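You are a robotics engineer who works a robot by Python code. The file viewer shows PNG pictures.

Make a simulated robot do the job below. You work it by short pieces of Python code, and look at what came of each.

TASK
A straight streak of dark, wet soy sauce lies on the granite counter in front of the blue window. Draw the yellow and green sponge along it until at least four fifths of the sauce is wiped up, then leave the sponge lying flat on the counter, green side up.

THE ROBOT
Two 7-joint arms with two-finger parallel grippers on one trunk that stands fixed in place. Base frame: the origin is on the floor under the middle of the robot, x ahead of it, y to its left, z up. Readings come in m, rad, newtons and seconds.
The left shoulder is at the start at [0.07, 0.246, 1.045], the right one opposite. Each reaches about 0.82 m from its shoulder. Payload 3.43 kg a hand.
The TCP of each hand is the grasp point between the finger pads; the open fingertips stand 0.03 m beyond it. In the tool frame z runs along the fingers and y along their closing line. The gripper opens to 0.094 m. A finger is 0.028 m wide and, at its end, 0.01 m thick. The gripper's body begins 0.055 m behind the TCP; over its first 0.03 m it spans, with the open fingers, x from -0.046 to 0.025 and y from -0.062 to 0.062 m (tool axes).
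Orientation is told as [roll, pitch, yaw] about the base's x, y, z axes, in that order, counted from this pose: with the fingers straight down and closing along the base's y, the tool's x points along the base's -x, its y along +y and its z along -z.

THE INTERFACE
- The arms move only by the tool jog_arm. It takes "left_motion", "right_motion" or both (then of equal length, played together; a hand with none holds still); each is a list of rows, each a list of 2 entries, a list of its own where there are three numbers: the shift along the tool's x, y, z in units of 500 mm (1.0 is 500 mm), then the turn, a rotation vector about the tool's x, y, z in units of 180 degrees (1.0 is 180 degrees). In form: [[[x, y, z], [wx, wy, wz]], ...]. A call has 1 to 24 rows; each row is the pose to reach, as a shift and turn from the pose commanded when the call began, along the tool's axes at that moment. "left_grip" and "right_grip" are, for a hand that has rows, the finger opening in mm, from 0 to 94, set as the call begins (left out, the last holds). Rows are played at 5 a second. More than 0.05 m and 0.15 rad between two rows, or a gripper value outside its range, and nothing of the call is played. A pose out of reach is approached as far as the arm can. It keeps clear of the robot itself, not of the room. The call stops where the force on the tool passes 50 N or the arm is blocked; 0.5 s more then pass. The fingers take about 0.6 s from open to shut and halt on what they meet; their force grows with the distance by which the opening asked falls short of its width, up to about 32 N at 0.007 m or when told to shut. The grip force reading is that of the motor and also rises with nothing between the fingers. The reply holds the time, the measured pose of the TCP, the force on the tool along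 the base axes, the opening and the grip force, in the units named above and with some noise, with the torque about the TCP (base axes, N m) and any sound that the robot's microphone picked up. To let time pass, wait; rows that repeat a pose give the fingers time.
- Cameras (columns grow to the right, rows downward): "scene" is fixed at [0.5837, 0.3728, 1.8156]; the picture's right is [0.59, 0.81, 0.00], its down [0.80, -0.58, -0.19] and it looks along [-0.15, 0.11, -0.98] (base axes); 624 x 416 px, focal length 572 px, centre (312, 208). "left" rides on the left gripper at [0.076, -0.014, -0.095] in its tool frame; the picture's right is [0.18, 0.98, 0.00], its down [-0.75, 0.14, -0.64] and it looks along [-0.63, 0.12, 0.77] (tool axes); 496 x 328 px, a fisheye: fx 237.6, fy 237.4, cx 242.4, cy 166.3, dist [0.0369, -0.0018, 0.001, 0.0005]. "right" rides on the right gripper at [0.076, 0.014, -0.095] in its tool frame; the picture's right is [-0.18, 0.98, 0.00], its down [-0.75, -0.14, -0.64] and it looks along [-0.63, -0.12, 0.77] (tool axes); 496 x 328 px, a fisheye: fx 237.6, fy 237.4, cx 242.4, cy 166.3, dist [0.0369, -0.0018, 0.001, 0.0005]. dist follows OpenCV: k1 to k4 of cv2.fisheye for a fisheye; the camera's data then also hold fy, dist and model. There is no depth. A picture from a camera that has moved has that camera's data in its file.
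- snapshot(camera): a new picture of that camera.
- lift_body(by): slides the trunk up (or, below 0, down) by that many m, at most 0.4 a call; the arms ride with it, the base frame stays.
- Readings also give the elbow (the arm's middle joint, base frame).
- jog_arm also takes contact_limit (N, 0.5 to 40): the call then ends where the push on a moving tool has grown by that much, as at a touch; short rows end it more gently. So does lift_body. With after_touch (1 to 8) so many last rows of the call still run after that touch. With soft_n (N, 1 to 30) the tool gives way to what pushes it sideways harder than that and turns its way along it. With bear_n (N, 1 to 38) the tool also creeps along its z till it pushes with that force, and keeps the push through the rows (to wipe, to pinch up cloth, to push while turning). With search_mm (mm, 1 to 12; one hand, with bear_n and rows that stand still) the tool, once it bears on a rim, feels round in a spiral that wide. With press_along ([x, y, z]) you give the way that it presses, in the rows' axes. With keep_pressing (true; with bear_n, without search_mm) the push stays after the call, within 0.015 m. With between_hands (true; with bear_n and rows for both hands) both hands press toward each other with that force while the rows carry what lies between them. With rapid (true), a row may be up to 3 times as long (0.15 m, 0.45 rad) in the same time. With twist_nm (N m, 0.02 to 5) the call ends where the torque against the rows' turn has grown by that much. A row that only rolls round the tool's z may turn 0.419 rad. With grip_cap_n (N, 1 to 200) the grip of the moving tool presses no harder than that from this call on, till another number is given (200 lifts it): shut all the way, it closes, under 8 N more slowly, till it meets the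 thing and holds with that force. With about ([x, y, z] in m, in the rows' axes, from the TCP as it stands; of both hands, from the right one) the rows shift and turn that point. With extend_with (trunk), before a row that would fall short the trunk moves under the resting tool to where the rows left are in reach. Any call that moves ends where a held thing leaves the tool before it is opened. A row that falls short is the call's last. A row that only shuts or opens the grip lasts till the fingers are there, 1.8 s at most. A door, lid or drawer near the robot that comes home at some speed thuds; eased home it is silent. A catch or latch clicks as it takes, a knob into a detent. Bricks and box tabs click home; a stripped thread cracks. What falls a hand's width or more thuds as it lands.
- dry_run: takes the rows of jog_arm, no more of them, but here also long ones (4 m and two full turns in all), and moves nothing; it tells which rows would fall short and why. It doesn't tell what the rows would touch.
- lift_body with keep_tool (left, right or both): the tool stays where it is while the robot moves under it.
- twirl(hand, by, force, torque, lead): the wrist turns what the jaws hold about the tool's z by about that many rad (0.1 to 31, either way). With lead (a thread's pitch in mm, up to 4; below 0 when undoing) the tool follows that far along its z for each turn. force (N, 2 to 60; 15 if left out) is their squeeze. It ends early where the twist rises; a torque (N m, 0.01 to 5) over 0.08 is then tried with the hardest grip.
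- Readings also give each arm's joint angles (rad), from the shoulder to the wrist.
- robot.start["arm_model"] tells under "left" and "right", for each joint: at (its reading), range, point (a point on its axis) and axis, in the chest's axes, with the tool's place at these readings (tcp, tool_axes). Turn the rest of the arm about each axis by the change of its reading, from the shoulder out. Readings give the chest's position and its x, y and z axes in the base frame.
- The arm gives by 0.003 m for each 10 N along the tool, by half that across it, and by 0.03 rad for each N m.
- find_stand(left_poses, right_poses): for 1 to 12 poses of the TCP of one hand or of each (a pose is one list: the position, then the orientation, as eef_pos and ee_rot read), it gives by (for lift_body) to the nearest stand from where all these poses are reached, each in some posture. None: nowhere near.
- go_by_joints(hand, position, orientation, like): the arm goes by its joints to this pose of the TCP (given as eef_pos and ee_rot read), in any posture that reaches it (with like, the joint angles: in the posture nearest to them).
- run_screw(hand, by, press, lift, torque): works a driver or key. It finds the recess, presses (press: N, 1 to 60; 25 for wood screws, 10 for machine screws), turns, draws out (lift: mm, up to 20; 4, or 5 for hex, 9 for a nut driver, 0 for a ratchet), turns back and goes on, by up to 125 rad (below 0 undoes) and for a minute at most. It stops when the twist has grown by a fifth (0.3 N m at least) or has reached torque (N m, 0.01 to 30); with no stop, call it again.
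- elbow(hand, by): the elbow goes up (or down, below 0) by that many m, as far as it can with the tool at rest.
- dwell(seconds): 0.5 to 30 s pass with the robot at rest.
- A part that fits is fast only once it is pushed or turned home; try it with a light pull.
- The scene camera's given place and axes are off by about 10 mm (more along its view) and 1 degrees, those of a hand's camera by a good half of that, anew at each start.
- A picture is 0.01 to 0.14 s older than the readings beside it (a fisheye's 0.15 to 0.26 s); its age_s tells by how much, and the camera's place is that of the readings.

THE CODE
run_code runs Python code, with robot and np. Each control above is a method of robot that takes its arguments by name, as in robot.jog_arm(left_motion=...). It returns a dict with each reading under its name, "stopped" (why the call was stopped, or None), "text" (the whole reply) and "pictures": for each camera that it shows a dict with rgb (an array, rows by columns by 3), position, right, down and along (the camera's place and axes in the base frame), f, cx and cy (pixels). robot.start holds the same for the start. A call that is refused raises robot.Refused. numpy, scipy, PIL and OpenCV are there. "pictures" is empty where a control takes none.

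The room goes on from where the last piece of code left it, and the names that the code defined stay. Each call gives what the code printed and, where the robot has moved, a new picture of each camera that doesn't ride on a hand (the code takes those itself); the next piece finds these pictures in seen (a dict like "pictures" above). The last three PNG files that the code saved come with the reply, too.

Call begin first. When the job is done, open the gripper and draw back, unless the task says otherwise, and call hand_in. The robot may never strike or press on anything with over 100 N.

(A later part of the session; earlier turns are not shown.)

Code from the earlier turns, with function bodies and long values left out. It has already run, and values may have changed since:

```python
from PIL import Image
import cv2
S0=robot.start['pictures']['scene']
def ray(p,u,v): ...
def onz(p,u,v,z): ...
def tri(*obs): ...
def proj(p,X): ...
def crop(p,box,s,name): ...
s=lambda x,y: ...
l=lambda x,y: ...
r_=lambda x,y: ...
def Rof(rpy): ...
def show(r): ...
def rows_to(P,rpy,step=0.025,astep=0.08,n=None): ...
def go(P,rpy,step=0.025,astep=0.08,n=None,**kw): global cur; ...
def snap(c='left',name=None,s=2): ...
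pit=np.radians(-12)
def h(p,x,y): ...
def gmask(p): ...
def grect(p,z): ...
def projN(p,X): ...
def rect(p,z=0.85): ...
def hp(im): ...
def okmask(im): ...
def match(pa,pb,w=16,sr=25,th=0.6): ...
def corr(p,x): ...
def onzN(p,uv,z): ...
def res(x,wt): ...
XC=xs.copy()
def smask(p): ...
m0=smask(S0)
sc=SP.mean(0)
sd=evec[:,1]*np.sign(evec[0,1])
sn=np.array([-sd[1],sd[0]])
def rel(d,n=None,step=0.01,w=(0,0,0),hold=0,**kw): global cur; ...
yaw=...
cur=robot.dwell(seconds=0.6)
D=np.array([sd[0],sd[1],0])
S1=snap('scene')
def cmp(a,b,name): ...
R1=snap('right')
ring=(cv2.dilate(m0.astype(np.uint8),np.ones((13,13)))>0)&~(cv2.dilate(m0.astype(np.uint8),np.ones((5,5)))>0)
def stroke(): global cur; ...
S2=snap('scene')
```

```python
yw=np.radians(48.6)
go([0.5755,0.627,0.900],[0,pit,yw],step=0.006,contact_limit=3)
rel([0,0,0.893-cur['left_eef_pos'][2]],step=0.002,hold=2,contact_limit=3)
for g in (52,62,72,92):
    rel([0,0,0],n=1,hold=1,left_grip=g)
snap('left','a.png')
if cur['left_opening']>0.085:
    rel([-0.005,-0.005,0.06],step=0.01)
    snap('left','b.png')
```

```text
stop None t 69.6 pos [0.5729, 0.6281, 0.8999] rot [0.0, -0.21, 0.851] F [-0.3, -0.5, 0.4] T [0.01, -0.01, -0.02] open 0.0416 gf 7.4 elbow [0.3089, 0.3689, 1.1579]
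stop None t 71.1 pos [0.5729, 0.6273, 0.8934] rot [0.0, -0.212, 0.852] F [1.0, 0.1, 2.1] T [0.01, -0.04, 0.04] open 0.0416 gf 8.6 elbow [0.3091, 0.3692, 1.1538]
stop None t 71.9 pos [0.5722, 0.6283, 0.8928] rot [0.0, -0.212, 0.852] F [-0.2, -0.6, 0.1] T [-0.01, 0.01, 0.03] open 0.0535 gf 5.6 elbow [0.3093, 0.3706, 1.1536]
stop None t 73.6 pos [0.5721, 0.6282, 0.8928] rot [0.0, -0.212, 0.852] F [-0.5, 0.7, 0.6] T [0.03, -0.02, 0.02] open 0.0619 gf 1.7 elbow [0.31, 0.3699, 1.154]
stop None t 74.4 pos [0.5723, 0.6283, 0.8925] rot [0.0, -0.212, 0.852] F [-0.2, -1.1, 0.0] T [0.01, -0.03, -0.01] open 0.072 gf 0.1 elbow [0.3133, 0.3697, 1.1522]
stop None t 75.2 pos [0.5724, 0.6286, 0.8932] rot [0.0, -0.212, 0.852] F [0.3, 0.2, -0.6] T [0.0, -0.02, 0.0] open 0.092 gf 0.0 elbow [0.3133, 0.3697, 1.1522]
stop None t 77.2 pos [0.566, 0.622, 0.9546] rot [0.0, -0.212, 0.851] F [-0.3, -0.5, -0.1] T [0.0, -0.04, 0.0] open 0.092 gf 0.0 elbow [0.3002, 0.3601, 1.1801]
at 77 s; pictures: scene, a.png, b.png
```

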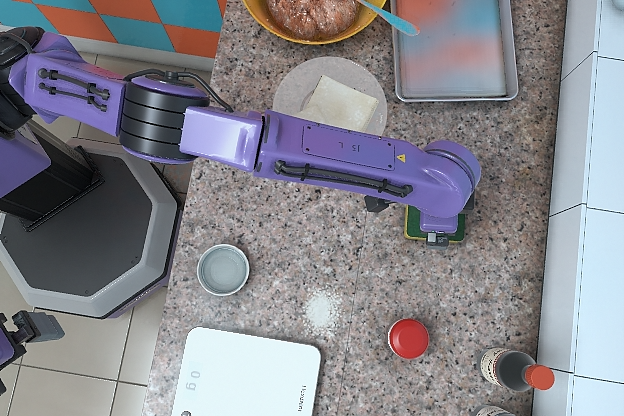

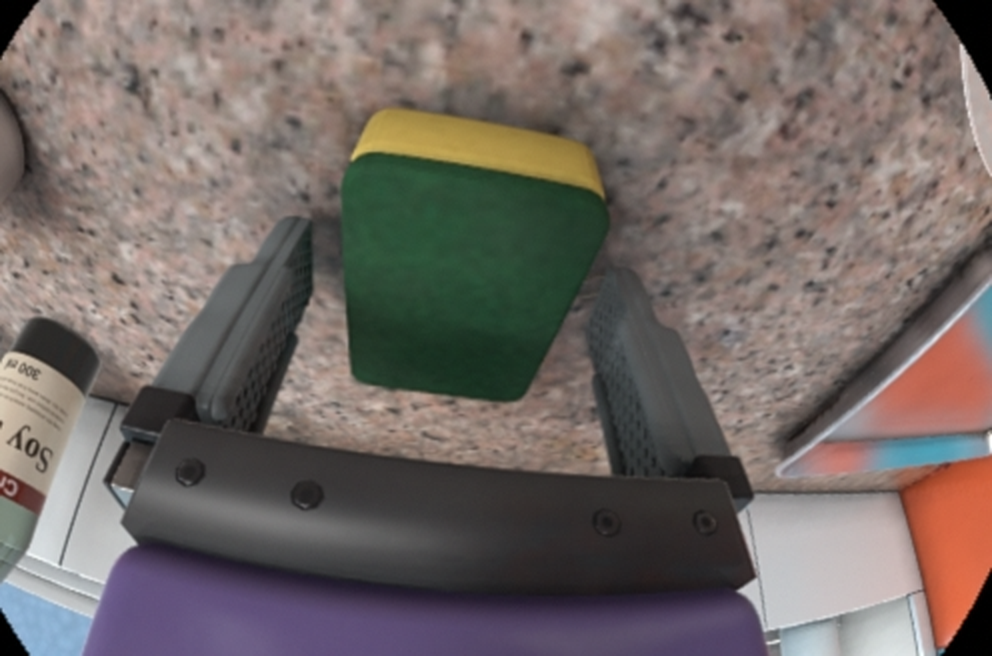

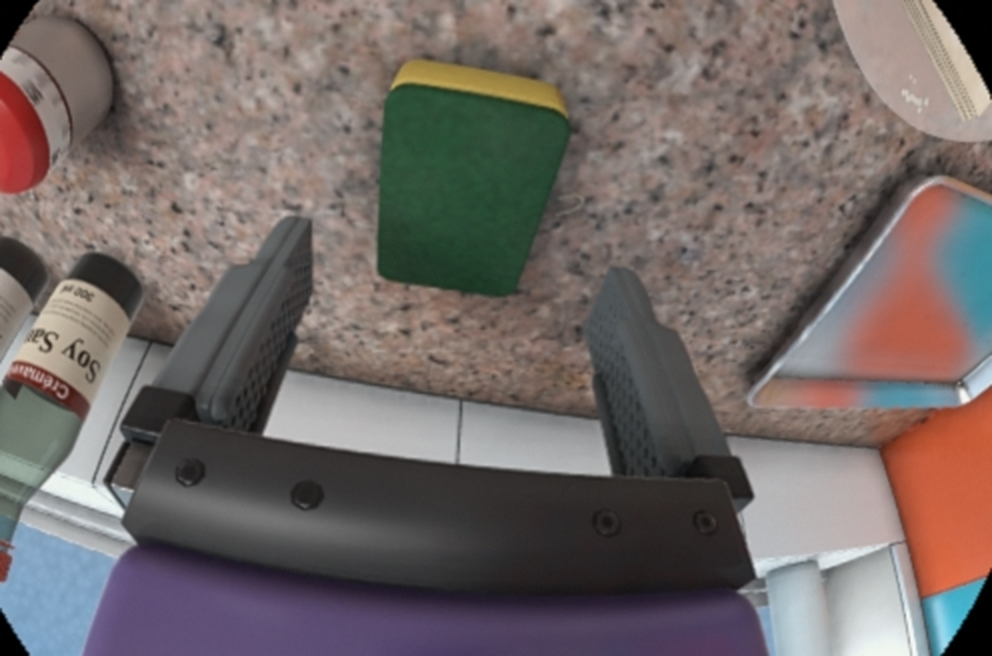

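```python
go([0.50,0.54,1.04],[0,pit,yw],step=0.02)
go([0.3234,0.4904,1.082],[0,0,0],step=0.02)
cur=robot.dwell(seconds=1)
S3=snap('scene',"a.png");snap('left','b.png')
d=np.abs(S3['rgb'].astype(int)-S0['rgb'].astype(int)).max(2)
Image.fromarray(np.clip(d*4,0,255).astype(np.uint8)).resize((1248,832)).save('c.png')
for p in (S0,S3): print(p['rgb'][m0].mean(0),p['rgb'][ring].mean(0),(p['rgb'][m0].max(1)<60).mean())
print(np.round(np.hstack(grect(corr(S3,XC[6:12]),0.882)),1))
```

```text
stop None t 79.2 pos [0.5033, 0.5402, 1.0387] rot [0.0, -0.212, 0.852] F [0.9, 0.2, 0.4] T [-0.02, -0.02, -0.01] open 0.092 gf 0.2 elbow [0.2458, 0.2722, 1.2745]
stop None t 81.9 pos [0.3233, 0.4901, 1.0828] rot [0.0, -0.003, -0.004] F [-0.7, -0.1, -0.5] T [-0.01, -0.02, -0.02] open 0.092 gf 0.1 elbow [0.1539, 0.2041, 1.3204]
[23.17884615 19.45192308 19.72211538] [153.02505447 147.7211329  147.86928105] 1.0
[155.69038462 151.45961538 151.41634615] [154.04466231 148.76797386 148.87690632] 0.009615384615384616
[572.8 631.5  93.9  64.1  48.7]
at 83 s; pictures: scene, a.png, b.png, c.png
```

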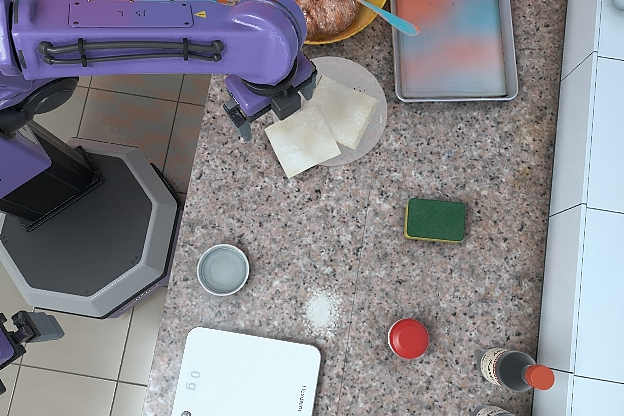

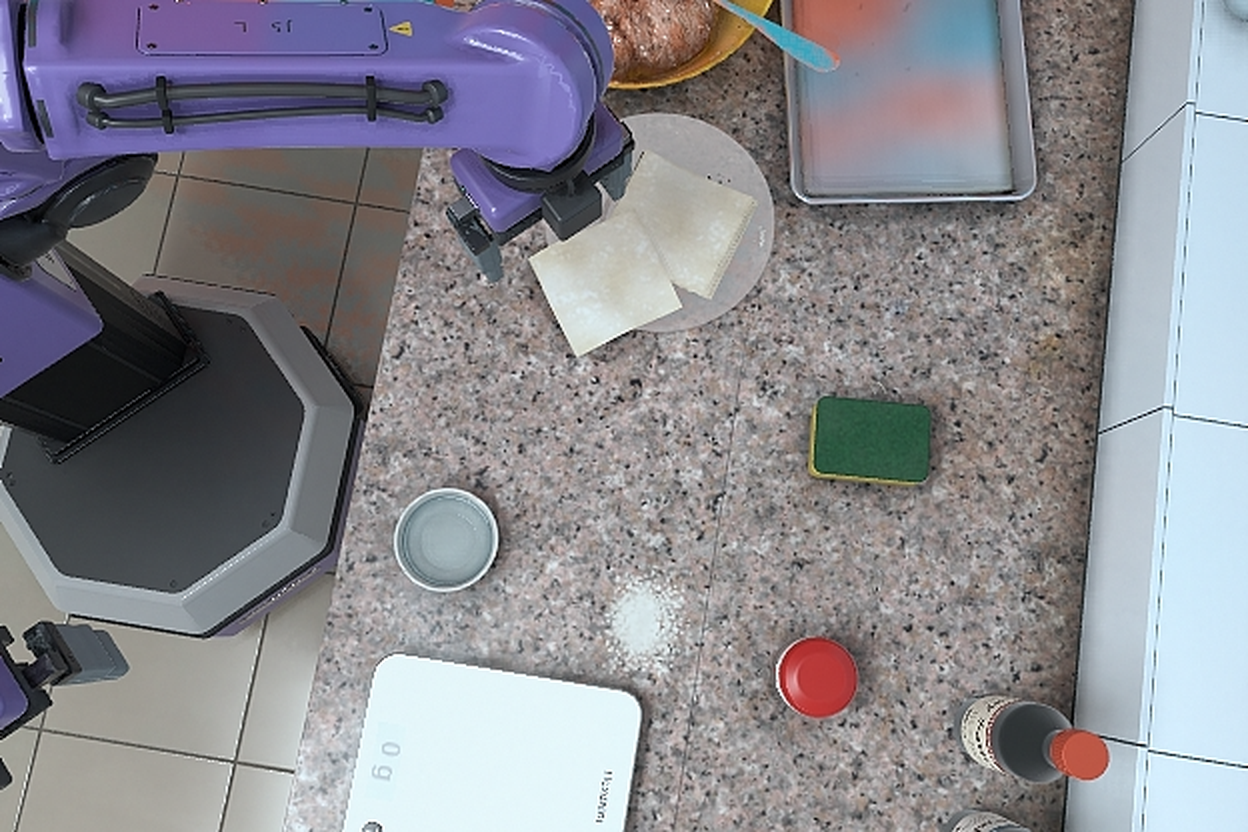

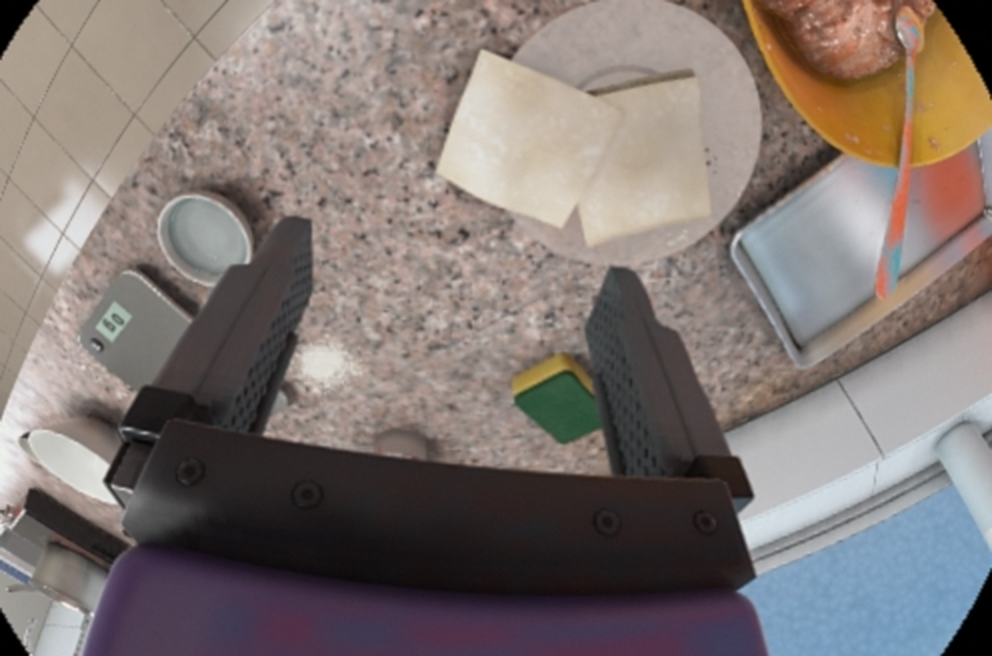

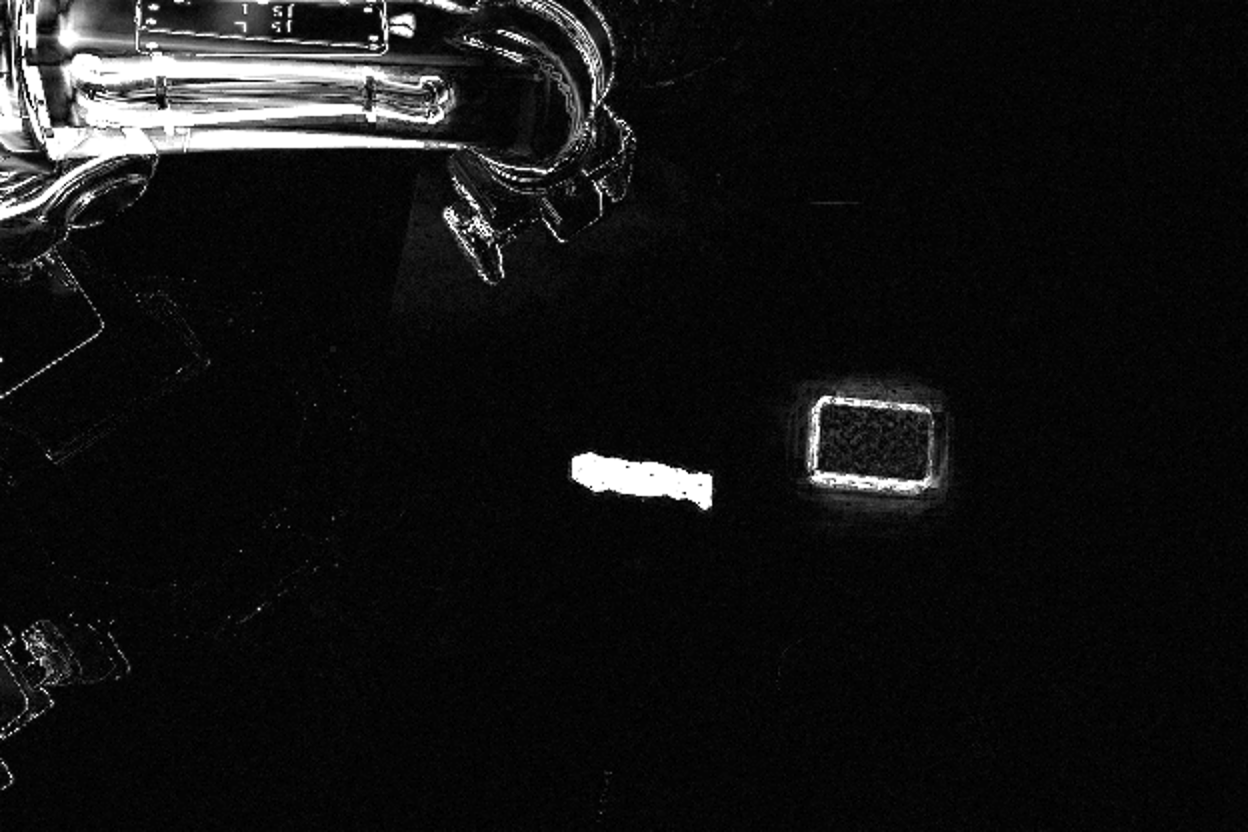

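Request:
hand_in()

```text
Handed in.
```

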